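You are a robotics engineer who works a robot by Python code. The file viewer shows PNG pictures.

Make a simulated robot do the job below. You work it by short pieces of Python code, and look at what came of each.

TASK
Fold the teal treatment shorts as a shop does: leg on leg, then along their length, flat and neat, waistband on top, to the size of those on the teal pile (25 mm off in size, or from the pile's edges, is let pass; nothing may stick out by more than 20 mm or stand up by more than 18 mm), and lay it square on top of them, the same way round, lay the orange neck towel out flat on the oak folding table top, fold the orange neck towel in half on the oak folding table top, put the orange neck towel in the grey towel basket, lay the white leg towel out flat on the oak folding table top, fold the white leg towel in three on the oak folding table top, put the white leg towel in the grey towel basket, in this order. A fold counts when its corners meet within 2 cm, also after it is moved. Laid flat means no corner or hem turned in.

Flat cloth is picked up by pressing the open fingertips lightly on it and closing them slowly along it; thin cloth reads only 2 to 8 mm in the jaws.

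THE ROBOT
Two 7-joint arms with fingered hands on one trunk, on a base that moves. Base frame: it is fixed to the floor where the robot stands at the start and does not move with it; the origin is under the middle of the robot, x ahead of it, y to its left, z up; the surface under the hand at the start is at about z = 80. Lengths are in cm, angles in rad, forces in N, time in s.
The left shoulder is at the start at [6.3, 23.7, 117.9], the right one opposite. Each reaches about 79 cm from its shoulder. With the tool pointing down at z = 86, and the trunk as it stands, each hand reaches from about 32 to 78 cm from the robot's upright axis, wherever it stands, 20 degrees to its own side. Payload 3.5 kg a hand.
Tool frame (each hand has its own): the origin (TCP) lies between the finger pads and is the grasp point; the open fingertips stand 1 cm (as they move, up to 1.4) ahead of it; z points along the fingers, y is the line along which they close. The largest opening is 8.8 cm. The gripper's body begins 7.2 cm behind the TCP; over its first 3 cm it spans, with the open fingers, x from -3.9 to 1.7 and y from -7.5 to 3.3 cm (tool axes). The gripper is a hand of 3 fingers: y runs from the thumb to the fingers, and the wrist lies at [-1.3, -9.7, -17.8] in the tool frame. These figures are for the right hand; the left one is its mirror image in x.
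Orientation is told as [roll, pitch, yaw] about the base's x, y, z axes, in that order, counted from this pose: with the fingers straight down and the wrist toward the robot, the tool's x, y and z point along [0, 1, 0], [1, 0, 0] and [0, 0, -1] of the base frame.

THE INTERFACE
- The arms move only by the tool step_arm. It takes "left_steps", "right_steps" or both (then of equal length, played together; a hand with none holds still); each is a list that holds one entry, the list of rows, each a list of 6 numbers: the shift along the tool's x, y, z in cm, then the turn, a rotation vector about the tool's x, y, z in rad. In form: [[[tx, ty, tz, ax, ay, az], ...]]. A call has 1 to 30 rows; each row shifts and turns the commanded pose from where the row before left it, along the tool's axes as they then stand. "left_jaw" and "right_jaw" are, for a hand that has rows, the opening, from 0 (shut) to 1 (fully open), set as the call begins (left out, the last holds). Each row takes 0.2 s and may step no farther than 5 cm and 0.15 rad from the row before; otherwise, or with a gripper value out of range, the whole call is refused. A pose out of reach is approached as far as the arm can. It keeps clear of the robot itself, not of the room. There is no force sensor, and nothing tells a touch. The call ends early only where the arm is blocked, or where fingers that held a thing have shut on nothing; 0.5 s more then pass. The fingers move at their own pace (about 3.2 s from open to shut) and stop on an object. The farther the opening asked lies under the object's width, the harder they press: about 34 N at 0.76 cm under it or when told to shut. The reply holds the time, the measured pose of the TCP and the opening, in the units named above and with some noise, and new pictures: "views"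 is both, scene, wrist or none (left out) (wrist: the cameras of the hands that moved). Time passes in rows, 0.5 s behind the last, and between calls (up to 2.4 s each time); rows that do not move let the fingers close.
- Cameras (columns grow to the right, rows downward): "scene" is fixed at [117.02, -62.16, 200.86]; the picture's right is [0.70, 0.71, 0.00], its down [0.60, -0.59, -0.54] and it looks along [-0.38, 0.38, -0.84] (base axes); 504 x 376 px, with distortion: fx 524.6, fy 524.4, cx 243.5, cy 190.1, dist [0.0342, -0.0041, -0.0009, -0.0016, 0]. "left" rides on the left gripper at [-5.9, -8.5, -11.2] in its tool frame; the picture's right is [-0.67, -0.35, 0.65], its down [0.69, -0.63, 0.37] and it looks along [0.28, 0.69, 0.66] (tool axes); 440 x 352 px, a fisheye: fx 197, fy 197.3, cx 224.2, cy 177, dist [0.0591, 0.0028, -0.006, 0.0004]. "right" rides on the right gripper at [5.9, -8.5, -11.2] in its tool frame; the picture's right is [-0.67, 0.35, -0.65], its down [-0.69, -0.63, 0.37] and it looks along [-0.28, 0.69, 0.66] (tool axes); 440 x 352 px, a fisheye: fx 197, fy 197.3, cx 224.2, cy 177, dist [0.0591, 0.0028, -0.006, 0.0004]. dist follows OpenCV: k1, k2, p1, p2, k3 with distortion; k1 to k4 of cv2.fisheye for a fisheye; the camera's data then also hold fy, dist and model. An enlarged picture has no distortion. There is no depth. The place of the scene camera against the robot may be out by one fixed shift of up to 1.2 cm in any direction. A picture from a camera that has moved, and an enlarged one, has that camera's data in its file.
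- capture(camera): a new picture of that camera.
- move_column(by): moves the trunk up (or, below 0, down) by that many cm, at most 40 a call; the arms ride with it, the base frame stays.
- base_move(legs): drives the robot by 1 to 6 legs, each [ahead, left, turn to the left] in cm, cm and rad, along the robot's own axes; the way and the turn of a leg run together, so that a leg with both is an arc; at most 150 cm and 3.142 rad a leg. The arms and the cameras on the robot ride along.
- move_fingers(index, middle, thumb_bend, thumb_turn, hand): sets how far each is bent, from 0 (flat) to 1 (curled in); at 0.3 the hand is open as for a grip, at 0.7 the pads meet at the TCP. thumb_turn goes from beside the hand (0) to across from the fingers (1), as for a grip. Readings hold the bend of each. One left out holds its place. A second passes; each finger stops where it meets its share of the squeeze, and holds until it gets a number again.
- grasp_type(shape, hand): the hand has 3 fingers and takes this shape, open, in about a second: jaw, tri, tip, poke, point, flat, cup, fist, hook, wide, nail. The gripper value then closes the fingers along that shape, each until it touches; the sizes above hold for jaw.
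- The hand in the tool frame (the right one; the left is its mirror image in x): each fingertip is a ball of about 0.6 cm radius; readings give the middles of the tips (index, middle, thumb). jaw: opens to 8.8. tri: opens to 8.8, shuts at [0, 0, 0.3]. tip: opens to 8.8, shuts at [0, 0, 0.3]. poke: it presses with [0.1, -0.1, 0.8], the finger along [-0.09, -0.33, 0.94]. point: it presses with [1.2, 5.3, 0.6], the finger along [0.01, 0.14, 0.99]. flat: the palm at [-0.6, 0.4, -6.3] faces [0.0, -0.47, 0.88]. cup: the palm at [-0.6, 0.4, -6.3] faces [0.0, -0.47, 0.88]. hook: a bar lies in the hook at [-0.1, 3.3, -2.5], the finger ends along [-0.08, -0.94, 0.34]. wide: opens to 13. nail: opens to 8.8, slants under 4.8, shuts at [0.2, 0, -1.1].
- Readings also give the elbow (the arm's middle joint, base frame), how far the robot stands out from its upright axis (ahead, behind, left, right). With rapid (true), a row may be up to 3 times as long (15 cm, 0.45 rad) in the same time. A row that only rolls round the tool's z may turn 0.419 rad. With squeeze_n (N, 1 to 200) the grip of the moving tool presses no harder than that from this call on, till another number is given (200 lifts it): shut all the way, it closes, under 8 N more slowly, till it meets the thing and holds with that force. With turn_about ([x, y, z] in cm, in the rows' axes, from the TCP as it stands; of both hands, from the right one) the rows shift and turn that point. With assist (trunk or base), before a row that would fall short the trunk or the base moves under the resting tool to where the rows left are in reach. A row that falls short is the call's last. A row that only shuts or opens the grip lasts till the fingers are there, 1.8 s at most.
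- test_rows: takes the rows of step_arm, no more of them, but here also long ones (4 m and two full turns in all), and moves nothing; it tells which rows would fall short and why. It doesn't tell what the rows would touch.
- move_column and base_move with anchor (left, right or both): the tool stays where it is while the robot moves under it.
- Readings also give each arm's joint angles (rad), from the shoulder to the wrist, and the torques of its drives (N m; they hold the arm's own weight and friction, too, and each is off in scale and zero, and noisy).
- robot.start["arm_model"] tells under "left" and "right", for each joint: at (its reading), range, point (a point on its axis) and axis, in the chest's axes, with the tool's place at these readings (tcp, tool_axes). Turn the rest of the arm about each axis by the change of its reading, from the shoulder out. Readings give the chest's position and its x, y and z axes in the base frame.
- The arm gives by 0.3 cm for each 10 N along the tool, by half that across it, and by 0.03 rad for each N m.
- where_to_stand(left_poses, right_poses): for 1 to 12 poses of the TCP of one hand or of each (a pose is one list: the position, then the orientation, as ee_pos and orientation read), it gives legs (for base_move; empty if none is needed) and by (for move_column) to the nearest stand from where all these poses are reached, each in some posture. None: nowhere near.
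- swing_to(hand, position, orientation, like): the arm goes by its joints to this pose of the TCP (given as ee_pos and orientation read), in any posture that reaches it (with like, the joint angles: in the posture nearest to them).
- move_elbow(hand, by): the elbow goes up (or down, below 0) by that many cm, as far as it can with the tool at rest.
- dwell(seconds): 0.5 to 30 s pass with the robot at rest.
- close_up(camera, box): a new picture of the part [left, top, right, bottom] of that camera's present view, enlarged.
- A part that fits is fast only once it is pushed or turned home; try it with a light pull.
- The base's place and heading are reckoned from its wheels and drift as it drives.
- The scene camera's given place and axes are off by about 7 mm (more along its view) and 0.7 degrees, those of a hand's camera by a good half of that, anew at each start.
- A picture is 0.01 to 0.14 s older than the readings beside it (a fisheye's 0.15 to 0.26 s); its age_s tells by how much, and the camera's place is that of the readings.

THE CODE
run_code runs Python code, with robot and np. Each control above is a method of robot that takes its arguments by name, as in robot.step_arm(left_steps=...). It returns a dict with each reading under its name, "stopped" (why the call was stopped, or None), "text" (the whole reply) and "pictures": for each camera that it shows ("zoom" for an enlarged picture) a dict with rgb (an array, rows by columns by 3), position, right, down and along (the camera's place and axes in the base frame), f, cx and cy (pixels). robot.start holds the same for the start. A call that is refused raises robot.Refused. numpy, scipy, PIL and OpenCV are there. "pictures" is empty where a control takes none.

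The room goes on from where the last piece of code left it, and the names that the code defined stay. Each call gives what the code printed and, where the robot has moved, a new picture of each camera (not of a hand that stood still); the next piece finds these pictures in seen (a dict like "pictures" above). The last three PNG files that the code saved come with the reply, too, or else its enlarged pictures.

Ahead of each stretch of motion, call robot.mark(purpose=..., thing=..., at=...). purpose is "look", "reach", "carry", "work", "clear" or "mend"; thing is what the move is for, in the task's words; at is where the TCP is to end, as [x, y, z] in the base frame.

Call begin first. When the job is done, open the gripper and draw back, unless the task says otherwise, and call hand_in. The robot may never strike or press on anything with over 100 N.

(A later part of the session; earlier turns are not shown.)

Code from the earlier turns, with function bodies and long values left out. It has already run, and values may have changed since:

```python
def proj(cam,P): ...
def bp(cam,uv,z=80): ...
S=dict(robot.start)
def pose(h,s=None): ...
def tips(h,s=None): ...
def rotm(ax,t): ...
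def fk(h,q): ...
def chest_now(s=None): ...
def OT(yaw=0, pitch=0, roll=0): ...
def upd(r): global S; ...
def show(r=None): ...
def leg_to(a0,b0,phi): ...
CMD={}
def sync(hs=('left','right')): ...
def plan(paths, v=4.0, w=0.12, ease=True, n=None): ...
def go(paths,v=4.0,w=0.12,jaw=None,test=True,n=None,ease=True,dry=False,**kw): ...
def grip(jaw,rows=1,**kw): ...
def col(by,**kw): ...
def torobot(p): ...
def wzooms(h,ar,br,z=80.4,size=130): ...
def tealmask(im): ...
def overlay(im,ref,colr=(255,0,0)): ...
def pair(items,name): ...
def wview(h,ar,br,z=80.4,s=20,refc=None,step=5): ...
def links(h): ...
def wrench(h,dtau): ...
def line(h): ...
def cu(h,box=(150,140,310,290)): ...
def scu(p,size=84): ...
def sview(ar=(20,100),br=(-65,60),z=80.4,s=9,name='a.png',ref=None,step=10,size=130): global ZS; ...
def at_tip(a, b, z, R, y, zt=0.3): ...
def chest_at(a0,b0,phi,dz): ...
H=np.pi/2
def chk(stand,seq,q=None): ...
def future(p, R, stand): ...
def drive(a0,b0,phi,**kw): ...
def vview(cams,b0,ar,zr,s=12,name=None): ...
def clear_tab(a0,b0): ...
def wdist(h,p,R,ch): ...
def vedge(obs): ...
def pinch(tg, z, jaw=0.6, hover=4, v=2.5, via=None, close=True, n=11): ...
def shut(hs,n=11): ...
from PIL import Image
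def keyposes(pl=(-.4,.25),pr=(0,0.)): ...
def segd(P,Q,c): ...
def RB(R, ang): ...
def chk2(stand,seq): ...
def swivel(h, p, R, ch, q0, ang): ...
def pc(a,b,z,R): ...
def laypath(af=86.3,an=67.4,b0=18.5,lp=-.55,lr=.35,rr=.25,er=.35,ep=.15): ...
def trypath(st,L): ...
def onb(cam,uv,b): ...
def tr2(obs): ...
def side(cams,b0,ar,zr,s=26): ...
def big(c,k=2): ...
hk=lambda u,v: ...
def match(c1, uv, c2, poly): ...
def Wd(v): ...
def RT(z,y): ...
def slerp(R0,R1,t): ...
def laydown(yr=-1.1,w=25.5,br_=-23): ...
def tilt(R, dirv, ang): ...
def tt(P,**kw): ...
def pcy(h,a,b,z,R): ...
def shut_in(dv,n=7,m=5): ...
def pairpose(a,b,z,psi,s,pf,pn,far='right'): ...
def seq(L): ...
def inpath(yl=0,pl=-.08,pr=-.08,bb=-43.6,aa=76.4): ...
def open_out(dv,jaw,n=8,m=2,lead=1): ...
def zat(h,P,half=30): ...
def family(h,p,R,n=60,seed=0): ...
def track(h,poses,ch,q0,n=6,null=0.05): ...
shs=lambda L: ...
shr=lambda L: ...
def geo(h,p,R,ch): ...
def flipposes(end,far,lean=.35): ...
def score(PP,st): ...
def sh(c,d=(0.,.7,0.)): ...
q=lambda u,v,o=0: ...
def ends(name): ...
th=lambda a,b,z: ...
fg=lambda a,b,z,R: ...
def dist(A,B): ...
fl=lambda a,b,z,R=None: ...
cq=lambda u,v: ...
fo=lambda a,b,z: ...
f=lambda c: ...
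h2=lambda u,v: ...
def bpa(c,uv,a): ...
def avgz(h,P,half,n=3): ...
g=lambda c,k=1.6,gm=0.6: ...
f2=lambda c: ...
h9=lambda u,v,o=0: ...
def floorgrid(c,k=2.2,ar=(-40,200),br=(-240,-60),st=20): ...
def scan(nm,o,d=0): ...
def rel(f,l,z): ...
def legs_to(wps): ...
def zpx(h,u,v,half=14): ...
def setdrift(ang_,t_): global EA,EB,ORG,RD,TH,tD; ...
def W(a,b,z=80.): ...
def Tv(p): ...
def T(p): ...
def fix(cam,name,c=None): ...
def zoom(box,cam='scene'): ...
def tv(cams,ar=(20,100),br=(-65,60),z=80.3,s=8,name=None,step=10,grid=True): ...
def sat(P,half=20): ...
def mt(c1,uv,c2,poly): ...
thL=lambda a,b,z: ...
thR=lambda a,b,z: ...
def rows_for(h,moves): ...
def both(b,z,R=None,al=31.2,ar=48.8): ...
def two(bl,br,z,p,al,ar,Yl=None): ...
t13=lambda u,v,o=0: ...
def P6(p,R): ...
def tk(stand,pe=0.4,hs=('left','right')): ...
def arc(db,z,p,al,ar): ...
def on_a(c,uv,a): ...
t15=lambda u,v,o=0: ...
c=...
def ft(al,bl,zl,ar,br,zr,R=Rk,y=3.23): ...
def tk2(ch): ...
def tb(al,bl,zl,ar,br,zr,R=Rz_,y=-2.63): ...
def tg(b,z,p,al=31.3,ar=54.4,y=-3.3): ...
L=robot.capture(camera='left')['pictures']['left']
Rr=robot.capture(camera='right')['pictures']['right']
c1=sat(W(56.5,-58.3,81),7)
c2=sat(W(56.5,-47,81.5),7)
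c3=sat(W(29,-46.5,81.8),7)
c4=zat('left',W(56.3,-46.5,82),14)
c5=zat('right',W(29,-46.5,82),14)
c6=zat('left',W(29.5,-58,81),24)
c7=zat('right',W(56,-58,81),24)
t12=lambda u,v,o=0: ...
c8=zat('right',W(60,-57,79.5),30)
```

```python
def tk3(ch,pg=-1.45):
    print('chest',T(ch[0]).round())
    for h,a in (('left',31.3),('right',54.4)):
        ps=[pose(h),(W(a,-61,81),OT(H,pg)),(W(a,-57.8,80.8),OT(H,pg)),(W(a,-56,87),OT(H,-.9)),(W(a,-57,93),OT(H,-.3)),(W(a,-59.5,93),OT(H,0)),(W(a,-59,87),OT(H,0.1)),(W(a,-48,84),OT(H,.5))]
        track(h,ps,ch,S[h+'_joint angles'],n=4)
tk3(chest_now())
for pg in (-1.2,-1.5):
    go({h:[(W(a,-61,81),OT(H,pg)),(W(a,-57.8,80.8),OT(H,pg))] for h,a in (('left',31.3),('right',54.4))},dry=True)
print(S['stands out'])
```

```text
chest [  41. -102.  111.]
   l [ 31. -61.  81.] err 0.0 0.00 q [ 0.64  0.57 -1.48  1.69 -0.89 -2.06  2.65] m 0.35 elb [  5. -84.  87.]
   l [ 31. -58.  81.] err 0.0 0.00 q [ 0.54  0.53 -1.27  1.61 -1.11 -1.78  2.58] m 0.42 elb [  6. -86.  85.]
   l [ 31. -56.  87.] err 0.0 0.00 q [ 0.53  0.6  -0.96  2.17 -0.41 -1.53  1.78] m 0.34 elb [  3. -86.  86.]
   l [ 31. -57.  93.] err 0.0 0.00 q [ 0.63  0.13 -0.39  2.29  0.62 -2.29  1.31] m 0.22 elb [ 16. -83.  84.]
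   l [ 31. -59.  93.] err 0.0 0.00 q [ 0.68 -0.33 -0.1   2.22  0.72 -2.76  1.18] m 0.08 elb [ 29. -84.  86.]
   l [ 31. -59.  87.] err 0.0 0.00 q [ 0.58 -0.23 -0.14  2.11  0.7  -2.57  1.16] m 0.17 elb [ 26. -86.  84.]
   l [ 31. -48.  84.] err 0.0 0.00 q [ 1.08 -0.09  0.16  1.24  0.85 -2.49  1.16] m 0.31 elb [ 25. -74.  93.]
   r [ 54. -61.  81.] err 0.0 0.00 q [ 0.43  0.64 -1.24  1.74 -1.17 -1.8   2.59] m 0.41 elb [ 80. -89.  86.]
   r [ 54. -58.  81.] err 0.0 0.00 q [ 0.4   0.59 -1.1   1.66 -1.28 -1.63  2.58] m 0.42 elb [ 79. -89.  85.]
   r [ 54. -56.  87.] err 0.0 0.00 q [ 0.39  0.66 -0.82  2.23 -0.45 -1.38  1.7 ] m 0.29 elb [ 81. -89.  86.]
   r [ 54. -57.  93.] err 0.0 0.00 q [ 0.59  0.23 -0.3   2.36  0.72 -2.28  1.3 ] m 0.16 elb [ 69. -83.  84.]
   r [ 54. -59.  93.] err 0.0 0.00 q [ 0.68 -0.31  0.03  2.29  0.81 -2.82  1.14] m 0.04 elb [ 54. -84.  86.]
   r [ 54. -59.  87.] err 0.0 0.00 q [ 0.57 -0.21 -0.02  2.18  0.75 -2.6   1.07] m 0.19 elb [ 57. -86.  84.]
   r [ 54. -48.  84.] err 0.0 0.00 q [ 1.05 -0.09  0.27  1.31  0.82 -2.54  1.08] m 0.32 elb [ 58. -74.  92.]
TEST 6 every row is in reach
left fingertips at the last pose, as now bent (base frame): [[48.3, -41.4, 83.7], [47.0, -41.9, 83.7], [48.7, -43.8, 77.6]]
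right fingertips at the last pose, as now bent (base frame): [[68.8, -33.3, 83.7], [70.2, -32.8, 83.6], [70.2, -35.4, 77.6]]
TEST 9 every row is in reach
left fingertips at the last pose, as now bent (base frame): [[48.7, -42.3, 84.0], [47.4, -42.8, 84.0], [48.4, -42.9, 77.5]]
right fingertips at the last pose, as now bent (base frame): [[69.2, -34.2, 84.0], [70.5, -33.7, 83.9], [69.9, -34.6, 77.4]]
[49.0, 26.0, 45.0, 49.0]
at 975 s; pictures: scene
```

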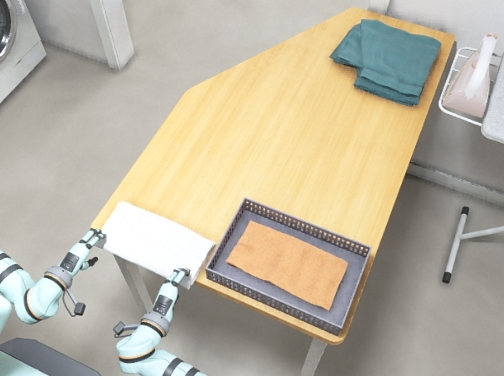

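```python
robot.mark(purpose='reach',thing='white leg towel',at=W(43,-58.3,80.6).tolist())
def fg2(b,z,p,al=31.3,ar=54.4,y=3.25):
    R=OT(H,p); return {'left':at_tip(al,b,z,R,y),'right':at_tip(ar,b,z,R,y)}
r=go(seq([fg2(-55.2,83.3,-0.75),fg2(-54.7,82.2,-0.75),fg2(-54.7,81.5,-0.75)]),n=6)
print([line(h) for h in ('left','right')])
r=go(seq([fg2(-56.0,81.5,-0.75)]),n=3,test=False)
r=go(seq([fg2(-56.3,82.8,-0.8),fg2(-57.6,83.5,-1.15),fg2(-58.0,83.7,-1.5)]),v=1.5,w=0.13)
show(); print([T(p).round(1) for p in tips('left')],[T(p).round(1) for p in tips('right')])
im=sview((20,62),(-66,-38),z=81,s=18,step=5,name='a.png')
c6=zat('left',W(30.5,-58.5,80.5),55); c7=zat('right',W(55,-58.5,80.5),55)
pair([g(c6,1.6,.8),g(c7,1.6,.8)],'c.png')
```

```text
['l z 79.59 dz 0.09 a 31.33 b -57.29 tq [9.17, 3.39, 3.5, 3.03, -0.17, -0.16, 0.07] tipz [81.64 81.64 77.19]', 'r z 79.55 dz 0.05 a 54.40 b -57.36 tq [6.97, 4.62, 3.37, 3.28, -0.03, 0.1, 0.01] tipz [81.6  81.56 77.11]']
left T [ 31.31 -58.53  80.39] rpy [ 0.014 -1.492  1.559] w 5.21 q [0.75, 0.55, -1.57, 1.58, -0.74, -2.19, 2.8] elb [  6. -81.  88.]
right T [ 54.39 -58.48  80.47] rpy [ 0.092 -1.494  1.482] w 5.28 q [0.58, 0.64, -1.36, 1.64, -1.0, -1.97, 2.74] elb [ 79. -85.  87.]
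t 980.8 base [  41.1 -105.2] 90.3 chest [73.88, -80.85, 111.18] pitch 0.187 travel [-19.1, 26.4] stopped None
[array([ 31.8, -58.1,  83.6]), array([ 30.4, -58.1,  83.5]), array([ 31.3, -58.6,  77.1])] [array([ 53.9, -57.8,  83.7]), array([ 55.3, -58. ,  83.6]), array([ 54.4, -58.4,  77.2])]
at 981 s; pictures: scene, right, left, a.png, c.png
```

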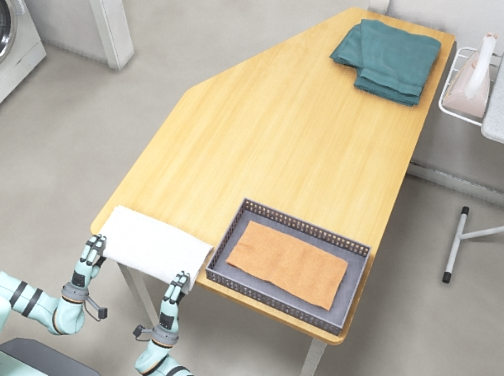

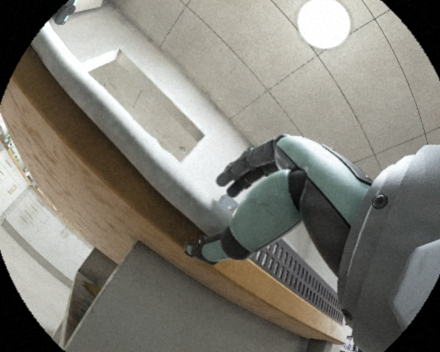

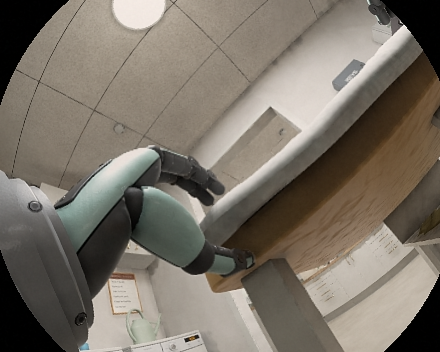

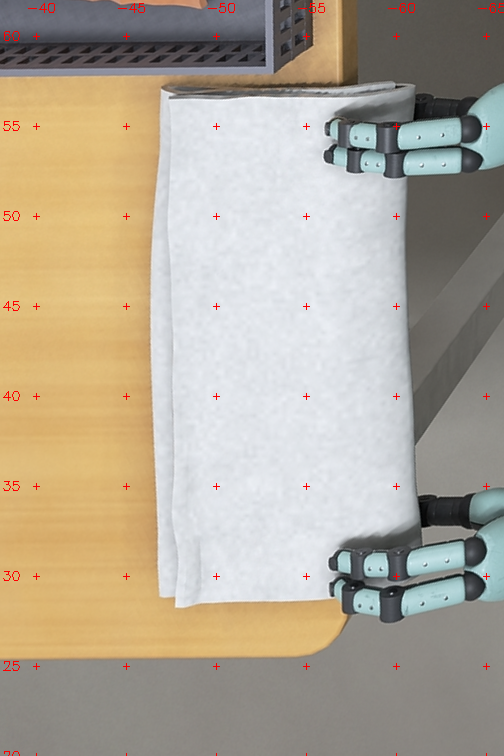

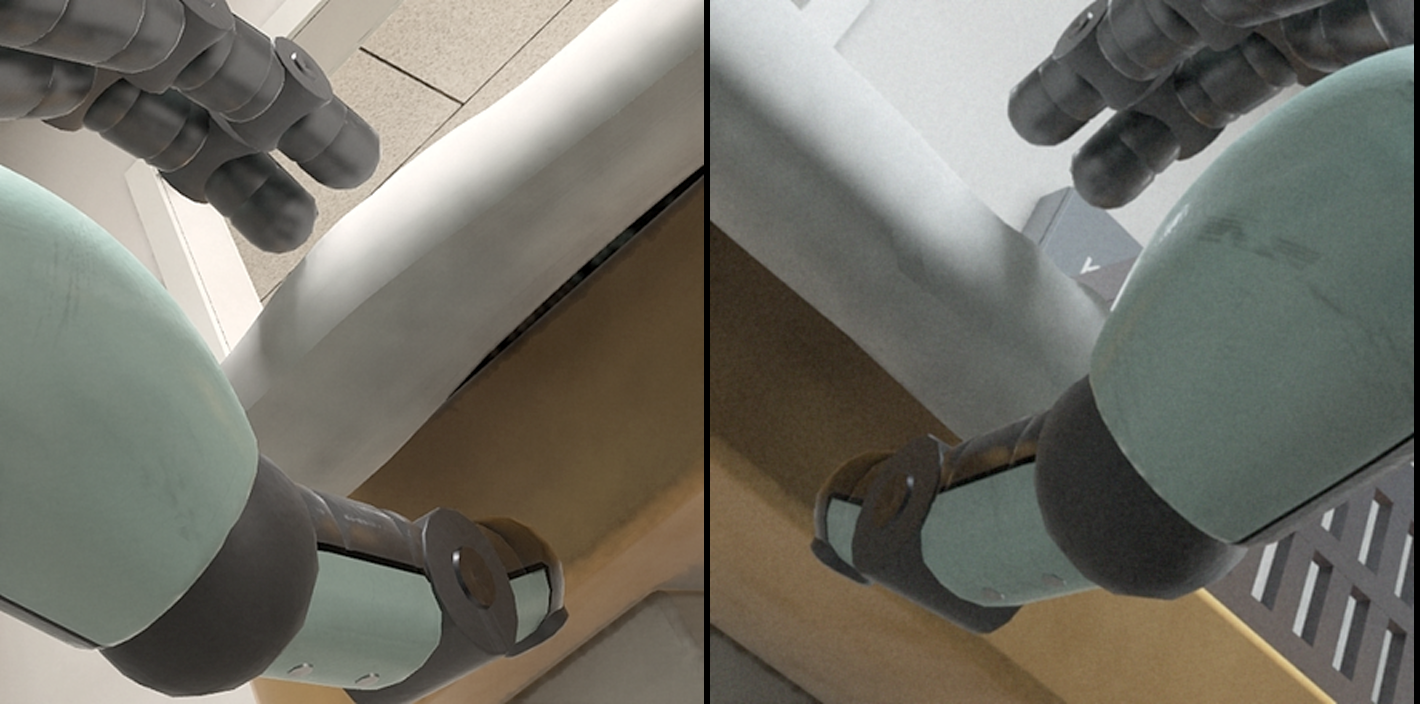

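```python
sync()
Rg=OT(H,-1.5)
r=go({'left':[(W(31.3,-58.25,80.75),Rg)],'right':[(W(54.4,-58.25,80.75),Rg)]},n=10,jaw={'left':0,'right':0},squeeze_n=15,test=False)
for h in ('left','right'): print(line(h),S[h+'_grip_width'],S[h+'_fingertips'])
im=sview((20,62),(-66,-38),z=81,s=18,step=5,name='a.png')
c6=zat('left',W(30.5,-58.5,80.5),55); c7=zat('right',W(55,-58.5,80.5),55)
pair([g(c6,1.6,.8),g(c7,1.6,.8)],'c.png')
def tw(b,z,p,al=31.3,ar=54.4): return both(b,z,OT(H,p),al,ar)
go(seq([tw(-58.6,85,-1.2),tw(-59.8,89.5,-0.7),tw(-61,91,-0.3),tw(-59,88,0.0),tw(-54,87.3,0.25),tw(-49.5,84,0.45)]),dry=True)
```

```text
l z 80.84 dz 0.09 a 31.32 b -58.33 tq [7.51, 2.08, 3.23, 3.33, -0.16, -0.37, 0.12] tipz [81.33 81.47 79.56] 0.0 [[-0.47, 0.52, 0.4], [1.03, 0.66, 0.45], [0.04, -1.26, 0.36]]
r z 80.78 dz 0.03 a 54.40 b -58.42 tq [7.51, 3.26, 3.54, 2.57, 0.23, 0.22, -0.06] tipz [81.12 81.24 79.54] 0.0 [[0.59, 0.37, 0.35], [-0.45, 0.5, 0.52], [0.19, -1.22, 0.37]]
TEST 20 every row is in reach
left fingertips at the last pose, as now bent (base frame): [[45.7, -34.8, 83.5], [44.3, -35.4, 83.4], [45.8, -36.4, 84.3]]
right fingertips at the last pose, as now bent (base frame): [[66.2, -26.9, 83.4], [67.2, -26.5, 83.3], [67.1, -28.1, 84.2]]
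at 985 s; pictures: scene, right, left, a.png, c.png
```

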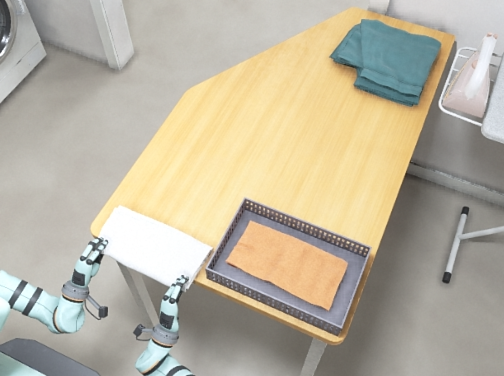

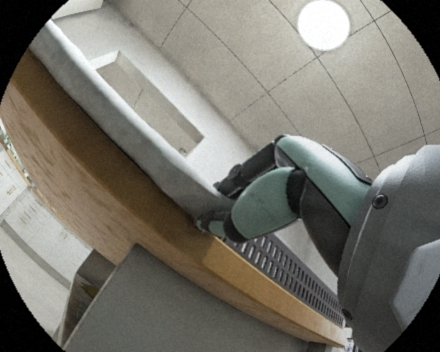

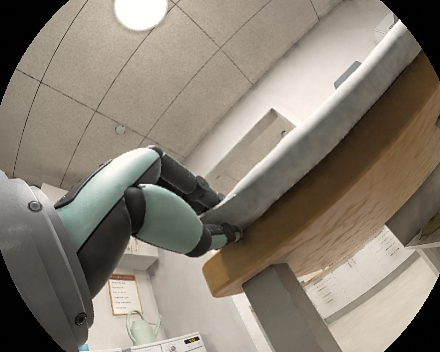

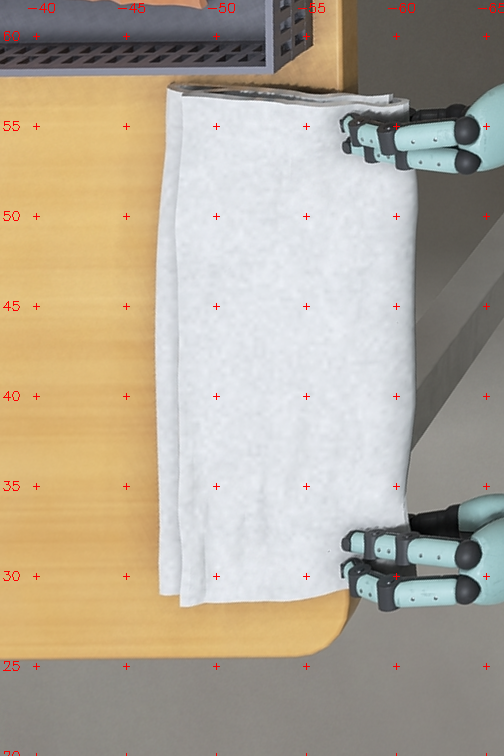

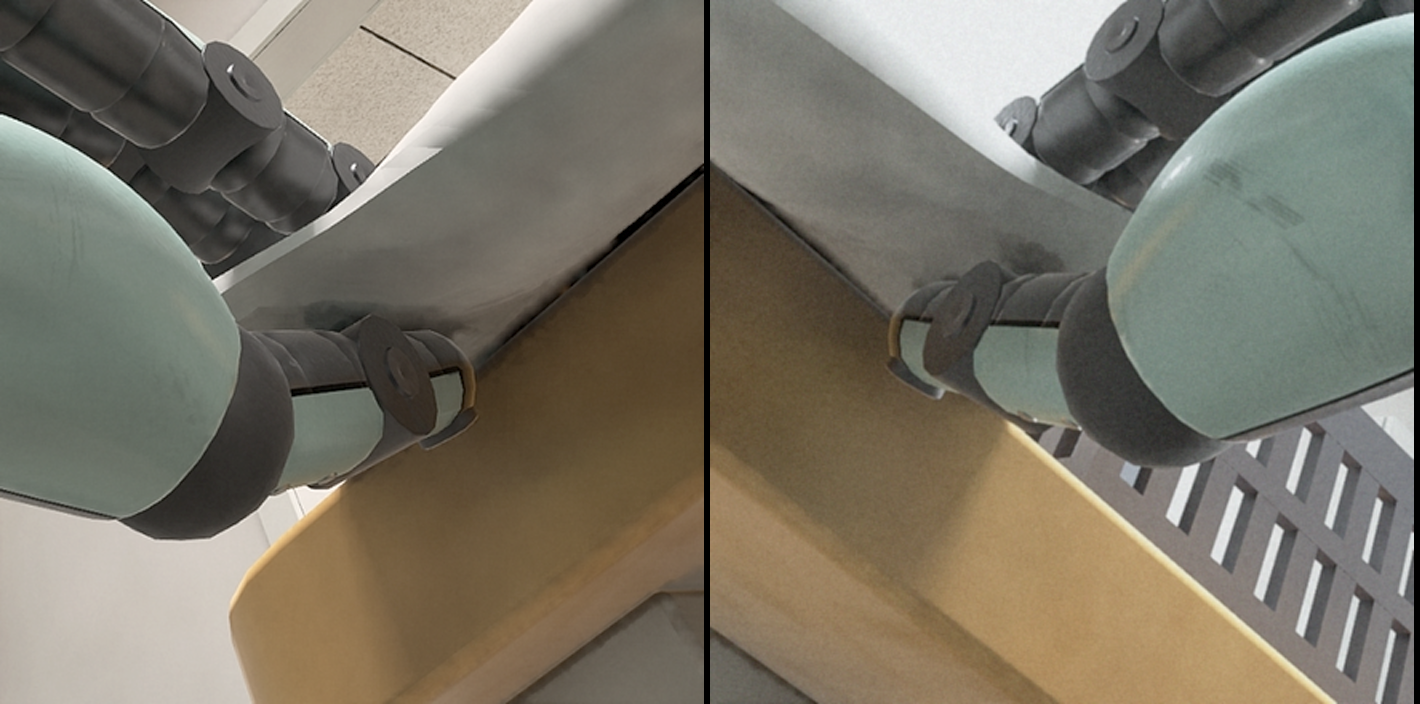

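```python
robot.mark(purpose='work',thing='white leg towel',at=W(43,-50.3,83.7).tolist())
P=seq([tw(-58.6,85,-1.2),tw(-59.9,89.5,-0.75),tw(-61.6,92,-0.35),tw(-61.2,87.4,-0.05)])
r=go(P,v=1.6,w=0.11)
show()
L=robot.capture(camera='left')['pictures']['left']; Rr=robot.capture(camera='right')['pictures']['right']
pair([g(L,1.8,1),g(Rr,1.8,1)],'b.png')
c=sat(W(43,-60,82),60); Image.fromarray(big(c,1.8)).save('c.png')
go(seq([tw(-57,87.5,0.2),tw(-53,86.5,0.45),tw(-50.3,83.7,0.6)]),dry=True)
```

```text
TEST 17 right hand would fall short: row 11 (row 11: joint 4 at its end (1 is at the shoulder); short by 0.8 cm and 0.087 rad; another posture of the arm reaches the last pose; with assist the robot looks for a place from which the rows are in reach)
left fingertips at the last pose, as now bent (base frame): [[49.9, -45.5, 87.0], [48.5, -46.0, 87.0], [50.1, -47.3, 87.1]]
right fingertips at the last pose, as now bent (base frame): [[70.4, -37.6, 86.9], [71.4, -37.1, 86.8], [71.4, -39.0, 86.9]]
Traceback (most recent call last):
  File "code406", line 3, in <module>
    r=go(P,v=1.6,w=0.11)
  File "code13", line 29, in go
    if 'fall short' in t: raise Exception('short')
                          ^^^^^^^^^^^^^^^^^^^^^^^^
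Exception: short
at 985 s; pictures: scene
```

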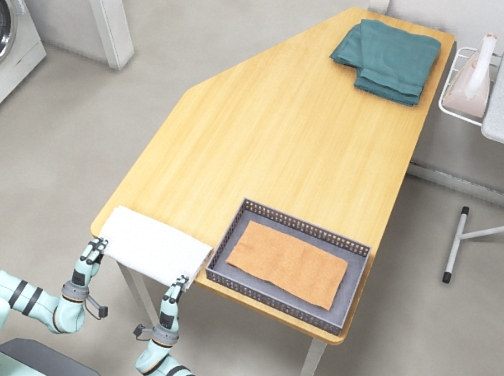

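```python
r=col(5.0); show()
P=seq([tw(-59.9,89.5,-0.85),tw(-61.6,92,-0.4),tw(-61.2,87.4,-0.05)])
go(P,v=1.6,w=0.11,dry=True)
go(seq([tw(-59.9,89.5,-0.85),tw(-61.6,92,-0.4),tw(-61.2,87.4,-0.05),tw(-57,87.5,0.2),tw(-53,86.5,0.45),tw(-50.3,83.7,0.6)]),dry=True)
```

```text
left T [ 31.33 -58.17  85.75] rpy [-0.026 -1.498  1.601] w 0.0 q [0.32, 0.39, -0.99, 1.5, -1.51, -1.5, 2.59] elb [  9. -93.  88.]
right T [ 54.39 -58.19  85.63] rpy [-0.105 -1.503  1.676] w 0.0 q [0.25, 0.45, -0.91, 1.55, -1.57, -1.45, 2.64] elb [ 76. -94.  88.]
t 986.6 base [  41.1 -105.2] 90.3 chest [74.59, -82.62, 116.4] pitch 0.124 travel [-24.1, 21.4] stopped None
TEST 16 every row is in reach
left fingertips at the last pose, as now bent (base frame): [[49.9, -45.6, 87.1], [48.5, -46.0, 87.0], [50.1, -47.2, 87.1]]
right fingertips at the last pose, as now bent (base frame): [[70.4, -37.7, 87.1], [71.4, -37.2, 87.0], [71.4, -39.0, 87.1]]
TEST 22 every row is in reach
left fingertips at the last pose, as now bent (base frame): [[46.1, -35.7, 83.2], [44.7, -36.2, 83.0], [46.1, -37.1, 84.2]]
right fingertips at the last pose, as now bent (base frame): [[66.6, -27.8, 83.2], [67.6, -27.4, 83.0], [67.4, -28.8, 84.2]]
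at 987 s; pictures: scene, right, left
```

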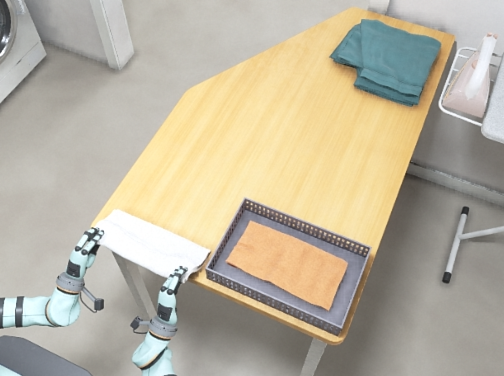

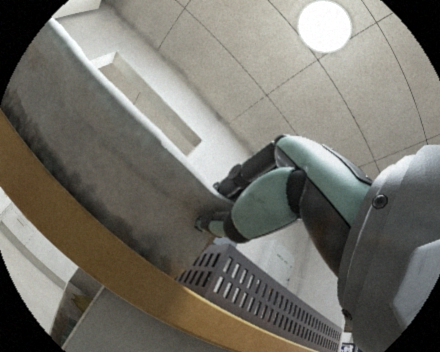

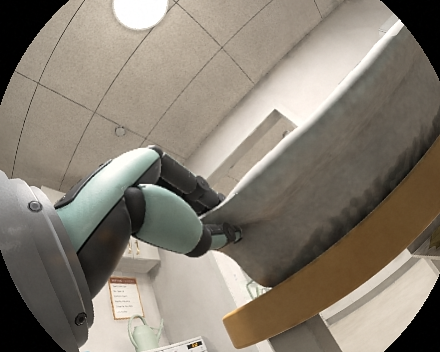

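```python
r=go(P,v=1.6,w=0.11,test=False)
show()
L=robot.capture(camera='left')['pictures']['left']; Rr=robot.capture(camera='right')['pictures']['right']
pair([g(L,1.8,1),g(Rr,1.8,1)],'b.png')
c=sat(W(43,-60,82),55); Image.fromarray(big(c,1.8)).save('c.png')
```

```text
left T [ 31.29 -61.32  87.49] rpy [ 0.003 -0.056  1.568] w 0.0 q [0.42, 0.2, -0.49, 2.17, 0.67, -2.16, 1.36] elb [ 13. -89.  88.]
right T [ 54.41 -61.26  87.46] rpy [ 0.    -0.045  1.571] w 0.0 q [0.36, 0.24, -0.38, 2.22, 0.71, -2.14, 1.27] elb [ 70. -90.  88.]
t 990.5 base [  41.1 -105.2] 90.3 chest [74.59, -82.64, 116.42] pitch 0.124 travel [-24.1, 21.4] stopped None
at 991 s; pictures: scene, right, left, b.png, c.png
```

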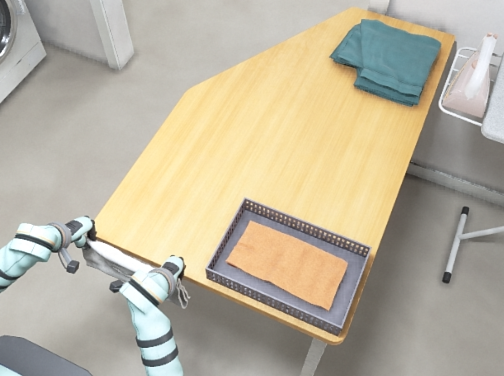

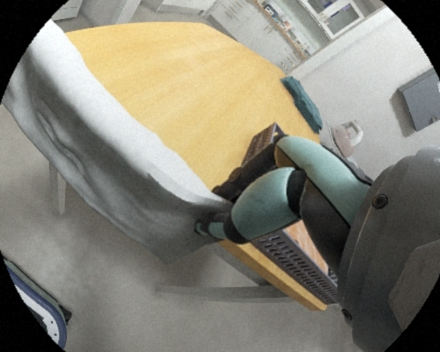

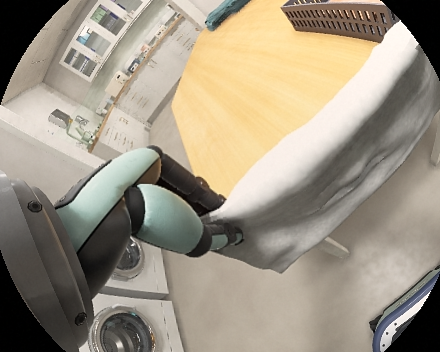

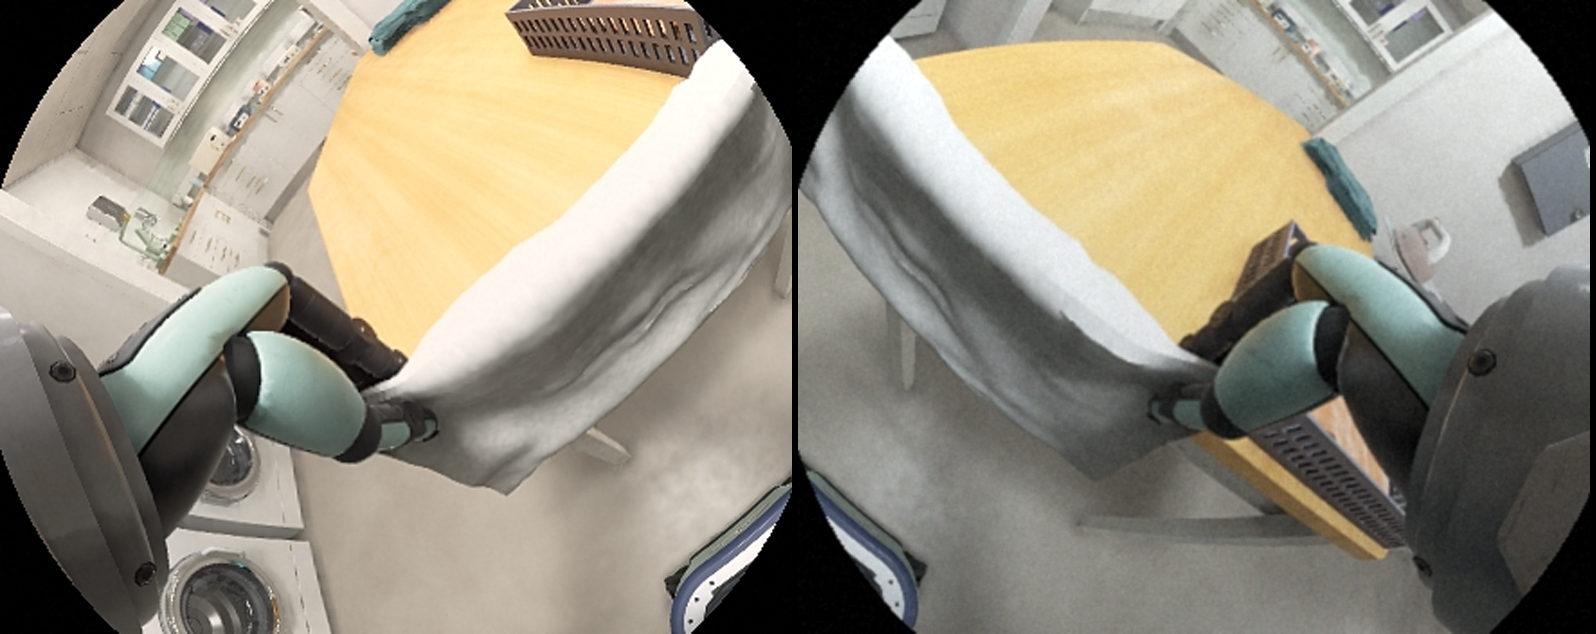

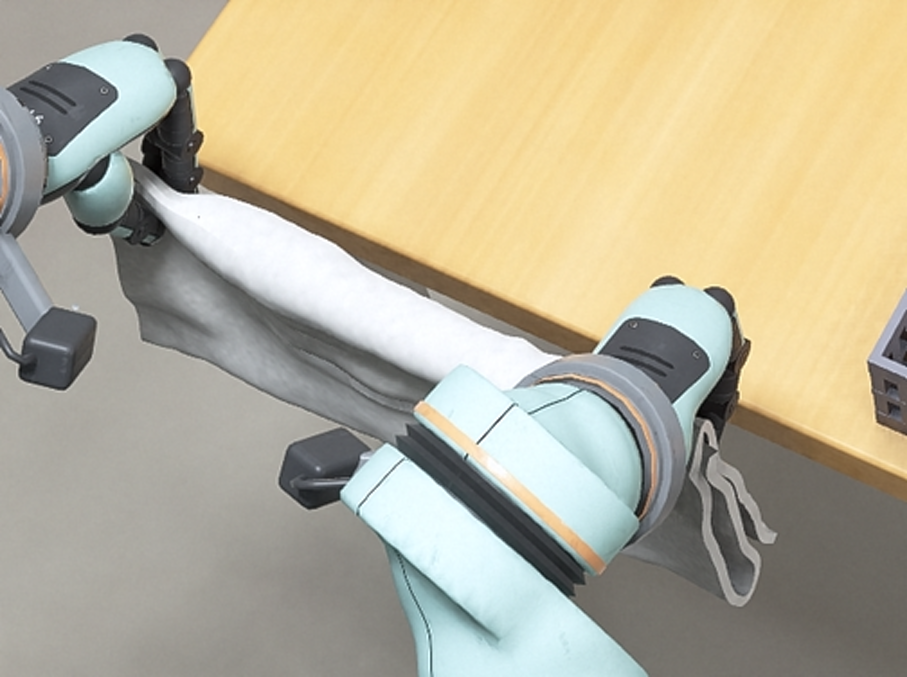

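```python
c1=sat(W(56.8,-61,80),14); c2=sat(W(29,-61,80),14)
pair([g(c1,1.6,.7),g(c2,1.6,.7)],'a.png')
c3=zat('right',W(56.8,-61.5,76),25); c4=zat('left',W(29,-61.5,76),25)
pair([g(c4,1.3,.7),g(c3,1.3,.6)],'b.png')
```

```text
at 992 s; pictures: a.png, b.png
```

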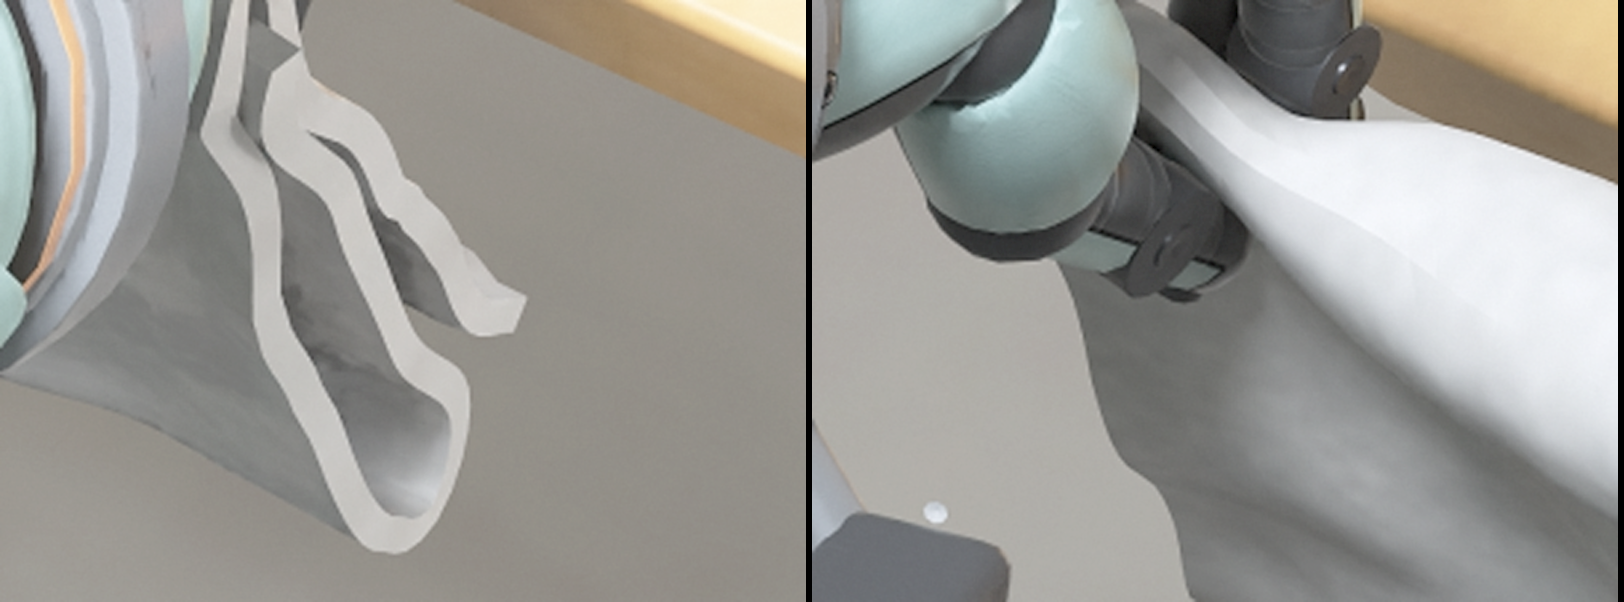

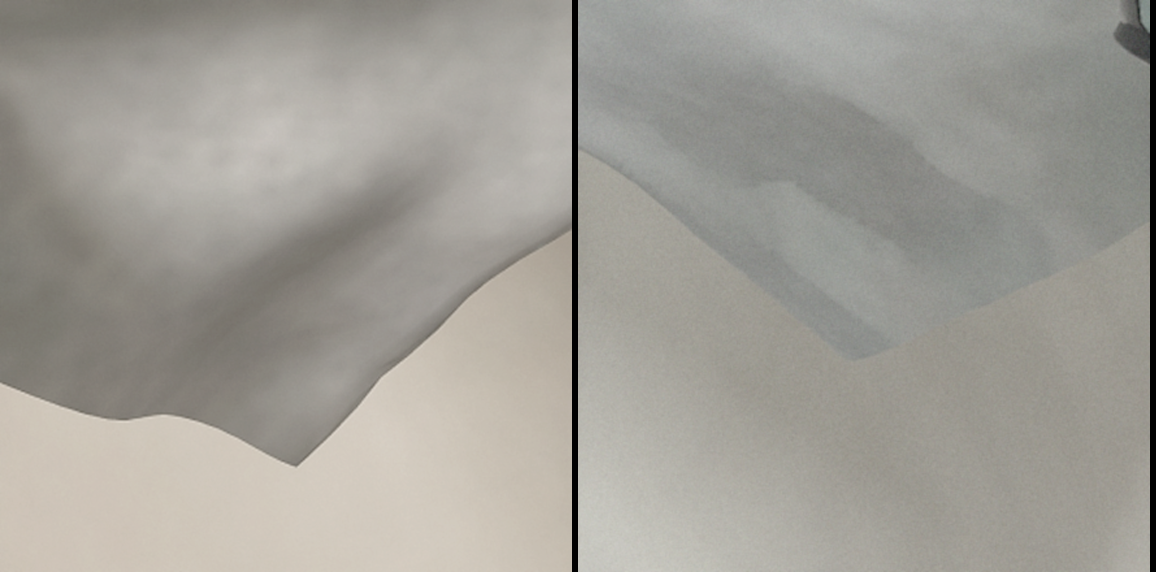

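```python
print('f1 far',tr2([(c1,q(372,545)),(c3,t13(855,358,578))]))
print('A far',[on_a(c1,q(520,315),a) for a in (56.5,57,57.5)],[on_a(c1,q(395,545),a) for a in (56.5,57,57.5)])
r=go(seq([tw(-57,87.5,0.2),tw(-53,86.5,0.45),tw(-50.3,83.7,0.6)]),v=1.4,w=0.1)
show(); print([T(p).round(1) for p in tips('left')],[T(p).round(1) for p in tips('right')])
im=sview((20,62),(-66,-38),z=81,s=18,step=5,name='a.png')
L=robot.capture(camera='left')['pictures']['left']; Rr=robot.capture(camera='right')['pictures']['right']
pair([g(L,1.8,1),g(Rr,1.8,1)],'b.png')
c=sat(W(43,-56,82),50); Image.fromarray(big(c,1.8)).save('c.png')
```

```text
f1 far (array([ 57. , -62.8,  77.2]), (array([0.04, 0.04]),))
A far [array([ 56.5, -58.9,  74.5]), array([ 57. , -59.5,  76.4]), array([ 57.5, -60.1,  78.3])] [array([ 56.5, -62. ,  74.3]), array([ 57. , -62.5,  76.3]), array([ 57.5, -63.1,  78.2])]
left T [ 31.32 -50.31  83.78] rpy [-0.002  0.592  1.571] w 0.0 q [1.03, 0.22, -0.41, 1.09, 1.32, -2.2, 1.32] elb [ 17. -74. 100.]
right T [ 54.39 -50.38  83.75] rpy [0.009 0.602 1.574] w 0.0 q [0.95, 0.21, -0.23, 1.16, 1.25, -2.32, 1.26] elb [ 66. -75.  98.]
t 995.2 base [  41.1 -105.1] 90.3 chest [74.51, -82.43, 116.39] pitch 0.126 travel [-24.1, 21.4] stopped None
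[array([ 31.9, -50.3,  83.4]), array([ 30.4, -50.2,  83.4]), array([ 31.2, -51.7,  84.1])] [array([ 53.9, -50.4,  83.5]), array([ 55.2, -50.4,  83.4]), array([ 54.2, -51.9,  84.2])]
at 995 s; pictures: scene, right, left, a.png, b.png, c.png
```

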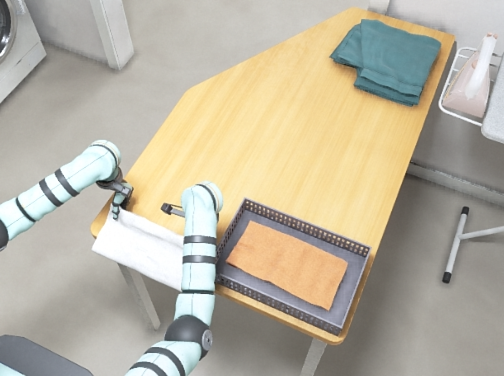

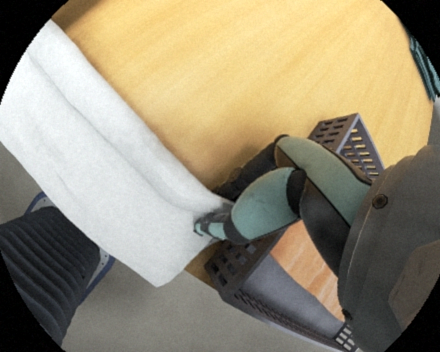

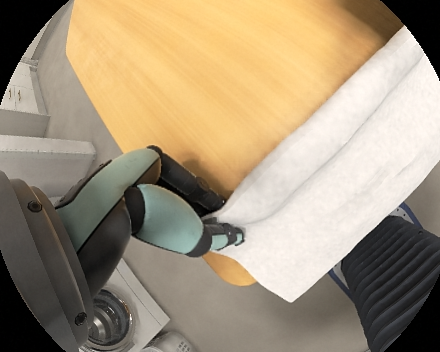

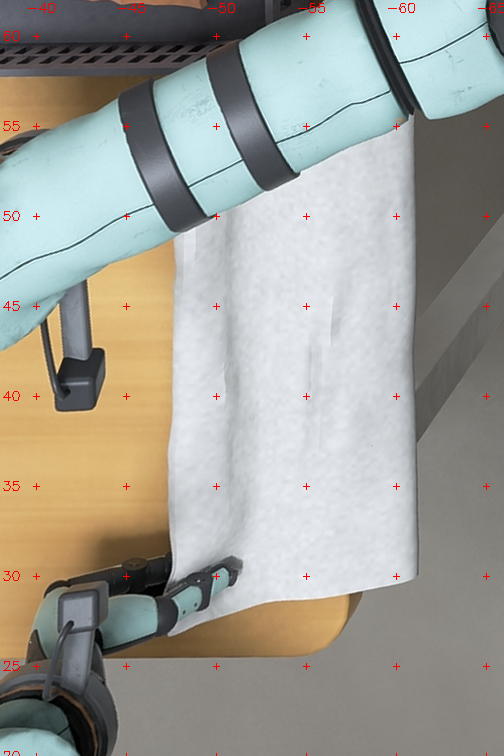

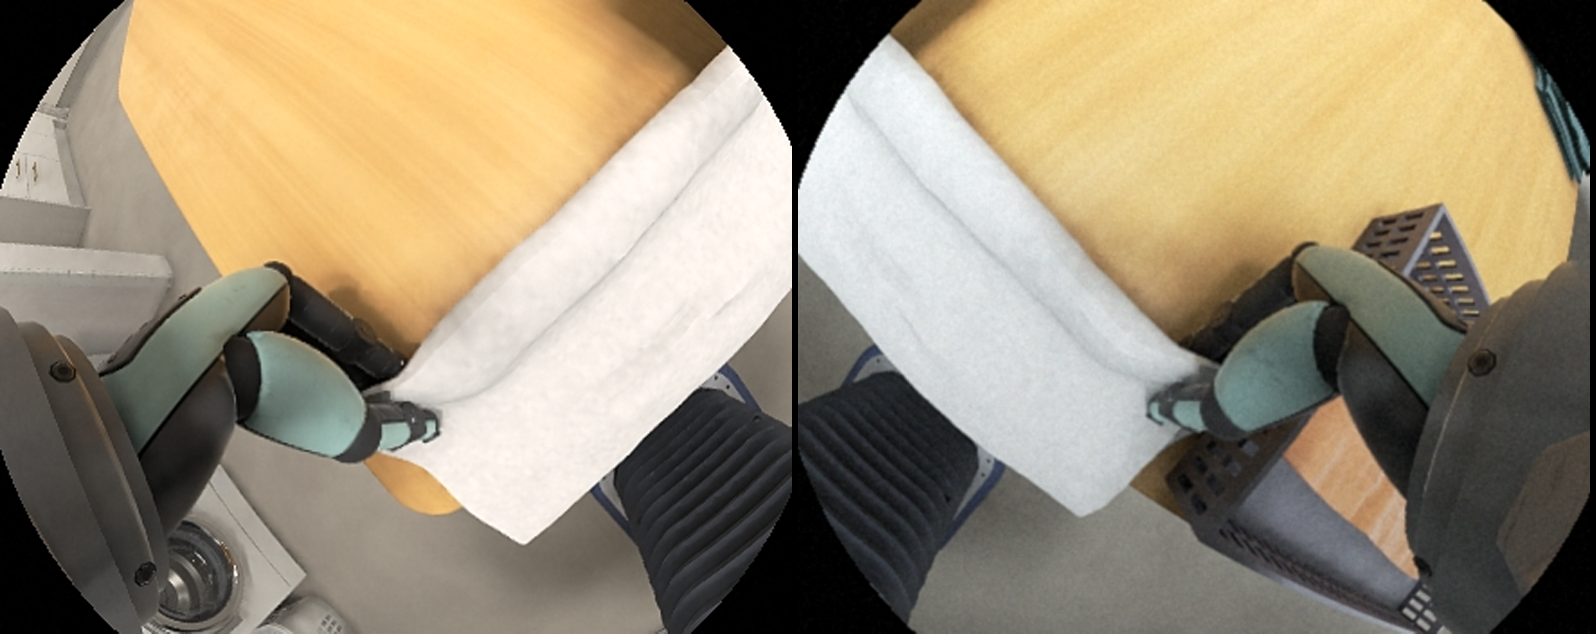

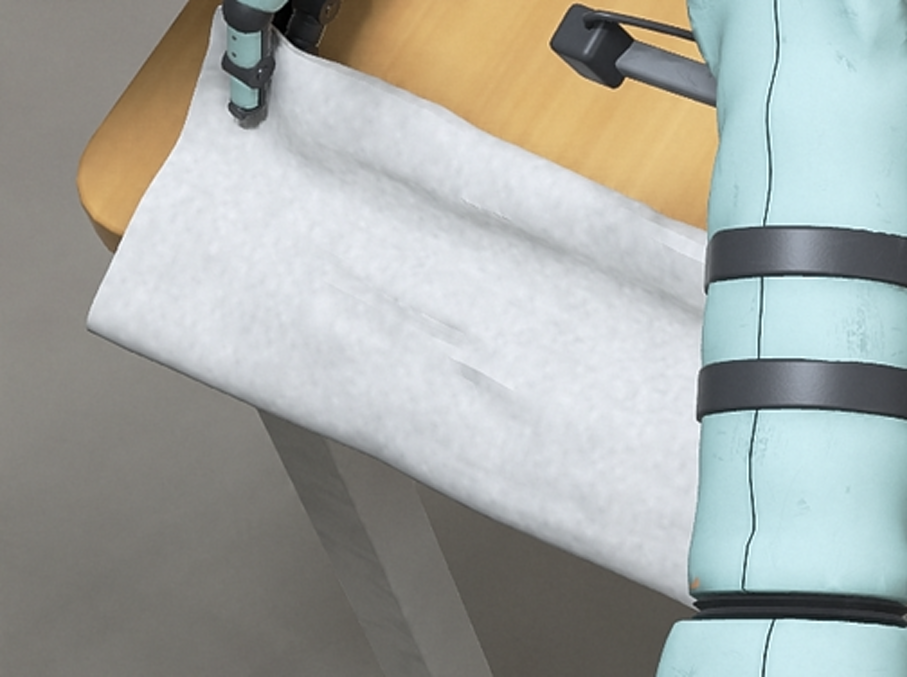

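```python
robot.mark(purpose='clear',thing='white leg towel',at=W(43,-46.5,85).tolist())
a={}
for h in ('left','right'):
    a[h+'_steps']=[rows_for(h,[((0,0,0),1),((0,1.6,0.1),5),((0,1.6,0.3),2),((0,0.3,1.0),2)])]; a[h+'_jaw']=0.55
r=upd(robot.step_arm(**a)); print(r['stopped'])
show(); print([T(p).round(1) for p in tips('left')],[T(p).round(1) for p in tips('right')])
im=sview((20,62),(-66,-38),z=81,s=18,step=5,name='a.png')
L=robot.capture(camera='left')['pictures']['left']; Rr=robot.capture(camera='right')['pictures']['right']
pair([g(L,1.8,1),g(Rr,1.8,1)],'b.png')
c=sat(W(43,-54,82),50); Image.fromarray(big(c,1.8)).save('c.png')
```

```text
None
left T [ 31.35 -46.92  85.25] rpy [0.    0.593 1.571] w 4.79 q [1.17, 0.2, -0.41, 0.85, 1.27, -2.07, 1.17] elb [ 18. -72. 104.]
right T [ 54.36 -46.92  85.14] rpy [0.009 0.602 1.576] w 4.83 q [1.09, 0.22, -0.23, 0.92, 1.2, -2.17, 1.13] elb [ 65. -72. 102.]
t 999.3 base [  41.1 -105.1] 90.3 chest [74.49, -82.39, 116.39] pitch 0.127 travel [-24.1, 21.4] stopped None
[array([ 31.9, -44.7,  83.2]), array([ 30.4, -44.6,  83.3]), array([ 31.4, -49.6,  86.8])] [array([ 53.8, -44.7,  83.2]), array([ 55.2, -44.6,  83.2]), array([ 54.4, -49.7,  86.6])]
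at 999 s; pictures: scene, right, left, a.png, b.png, c.png
```

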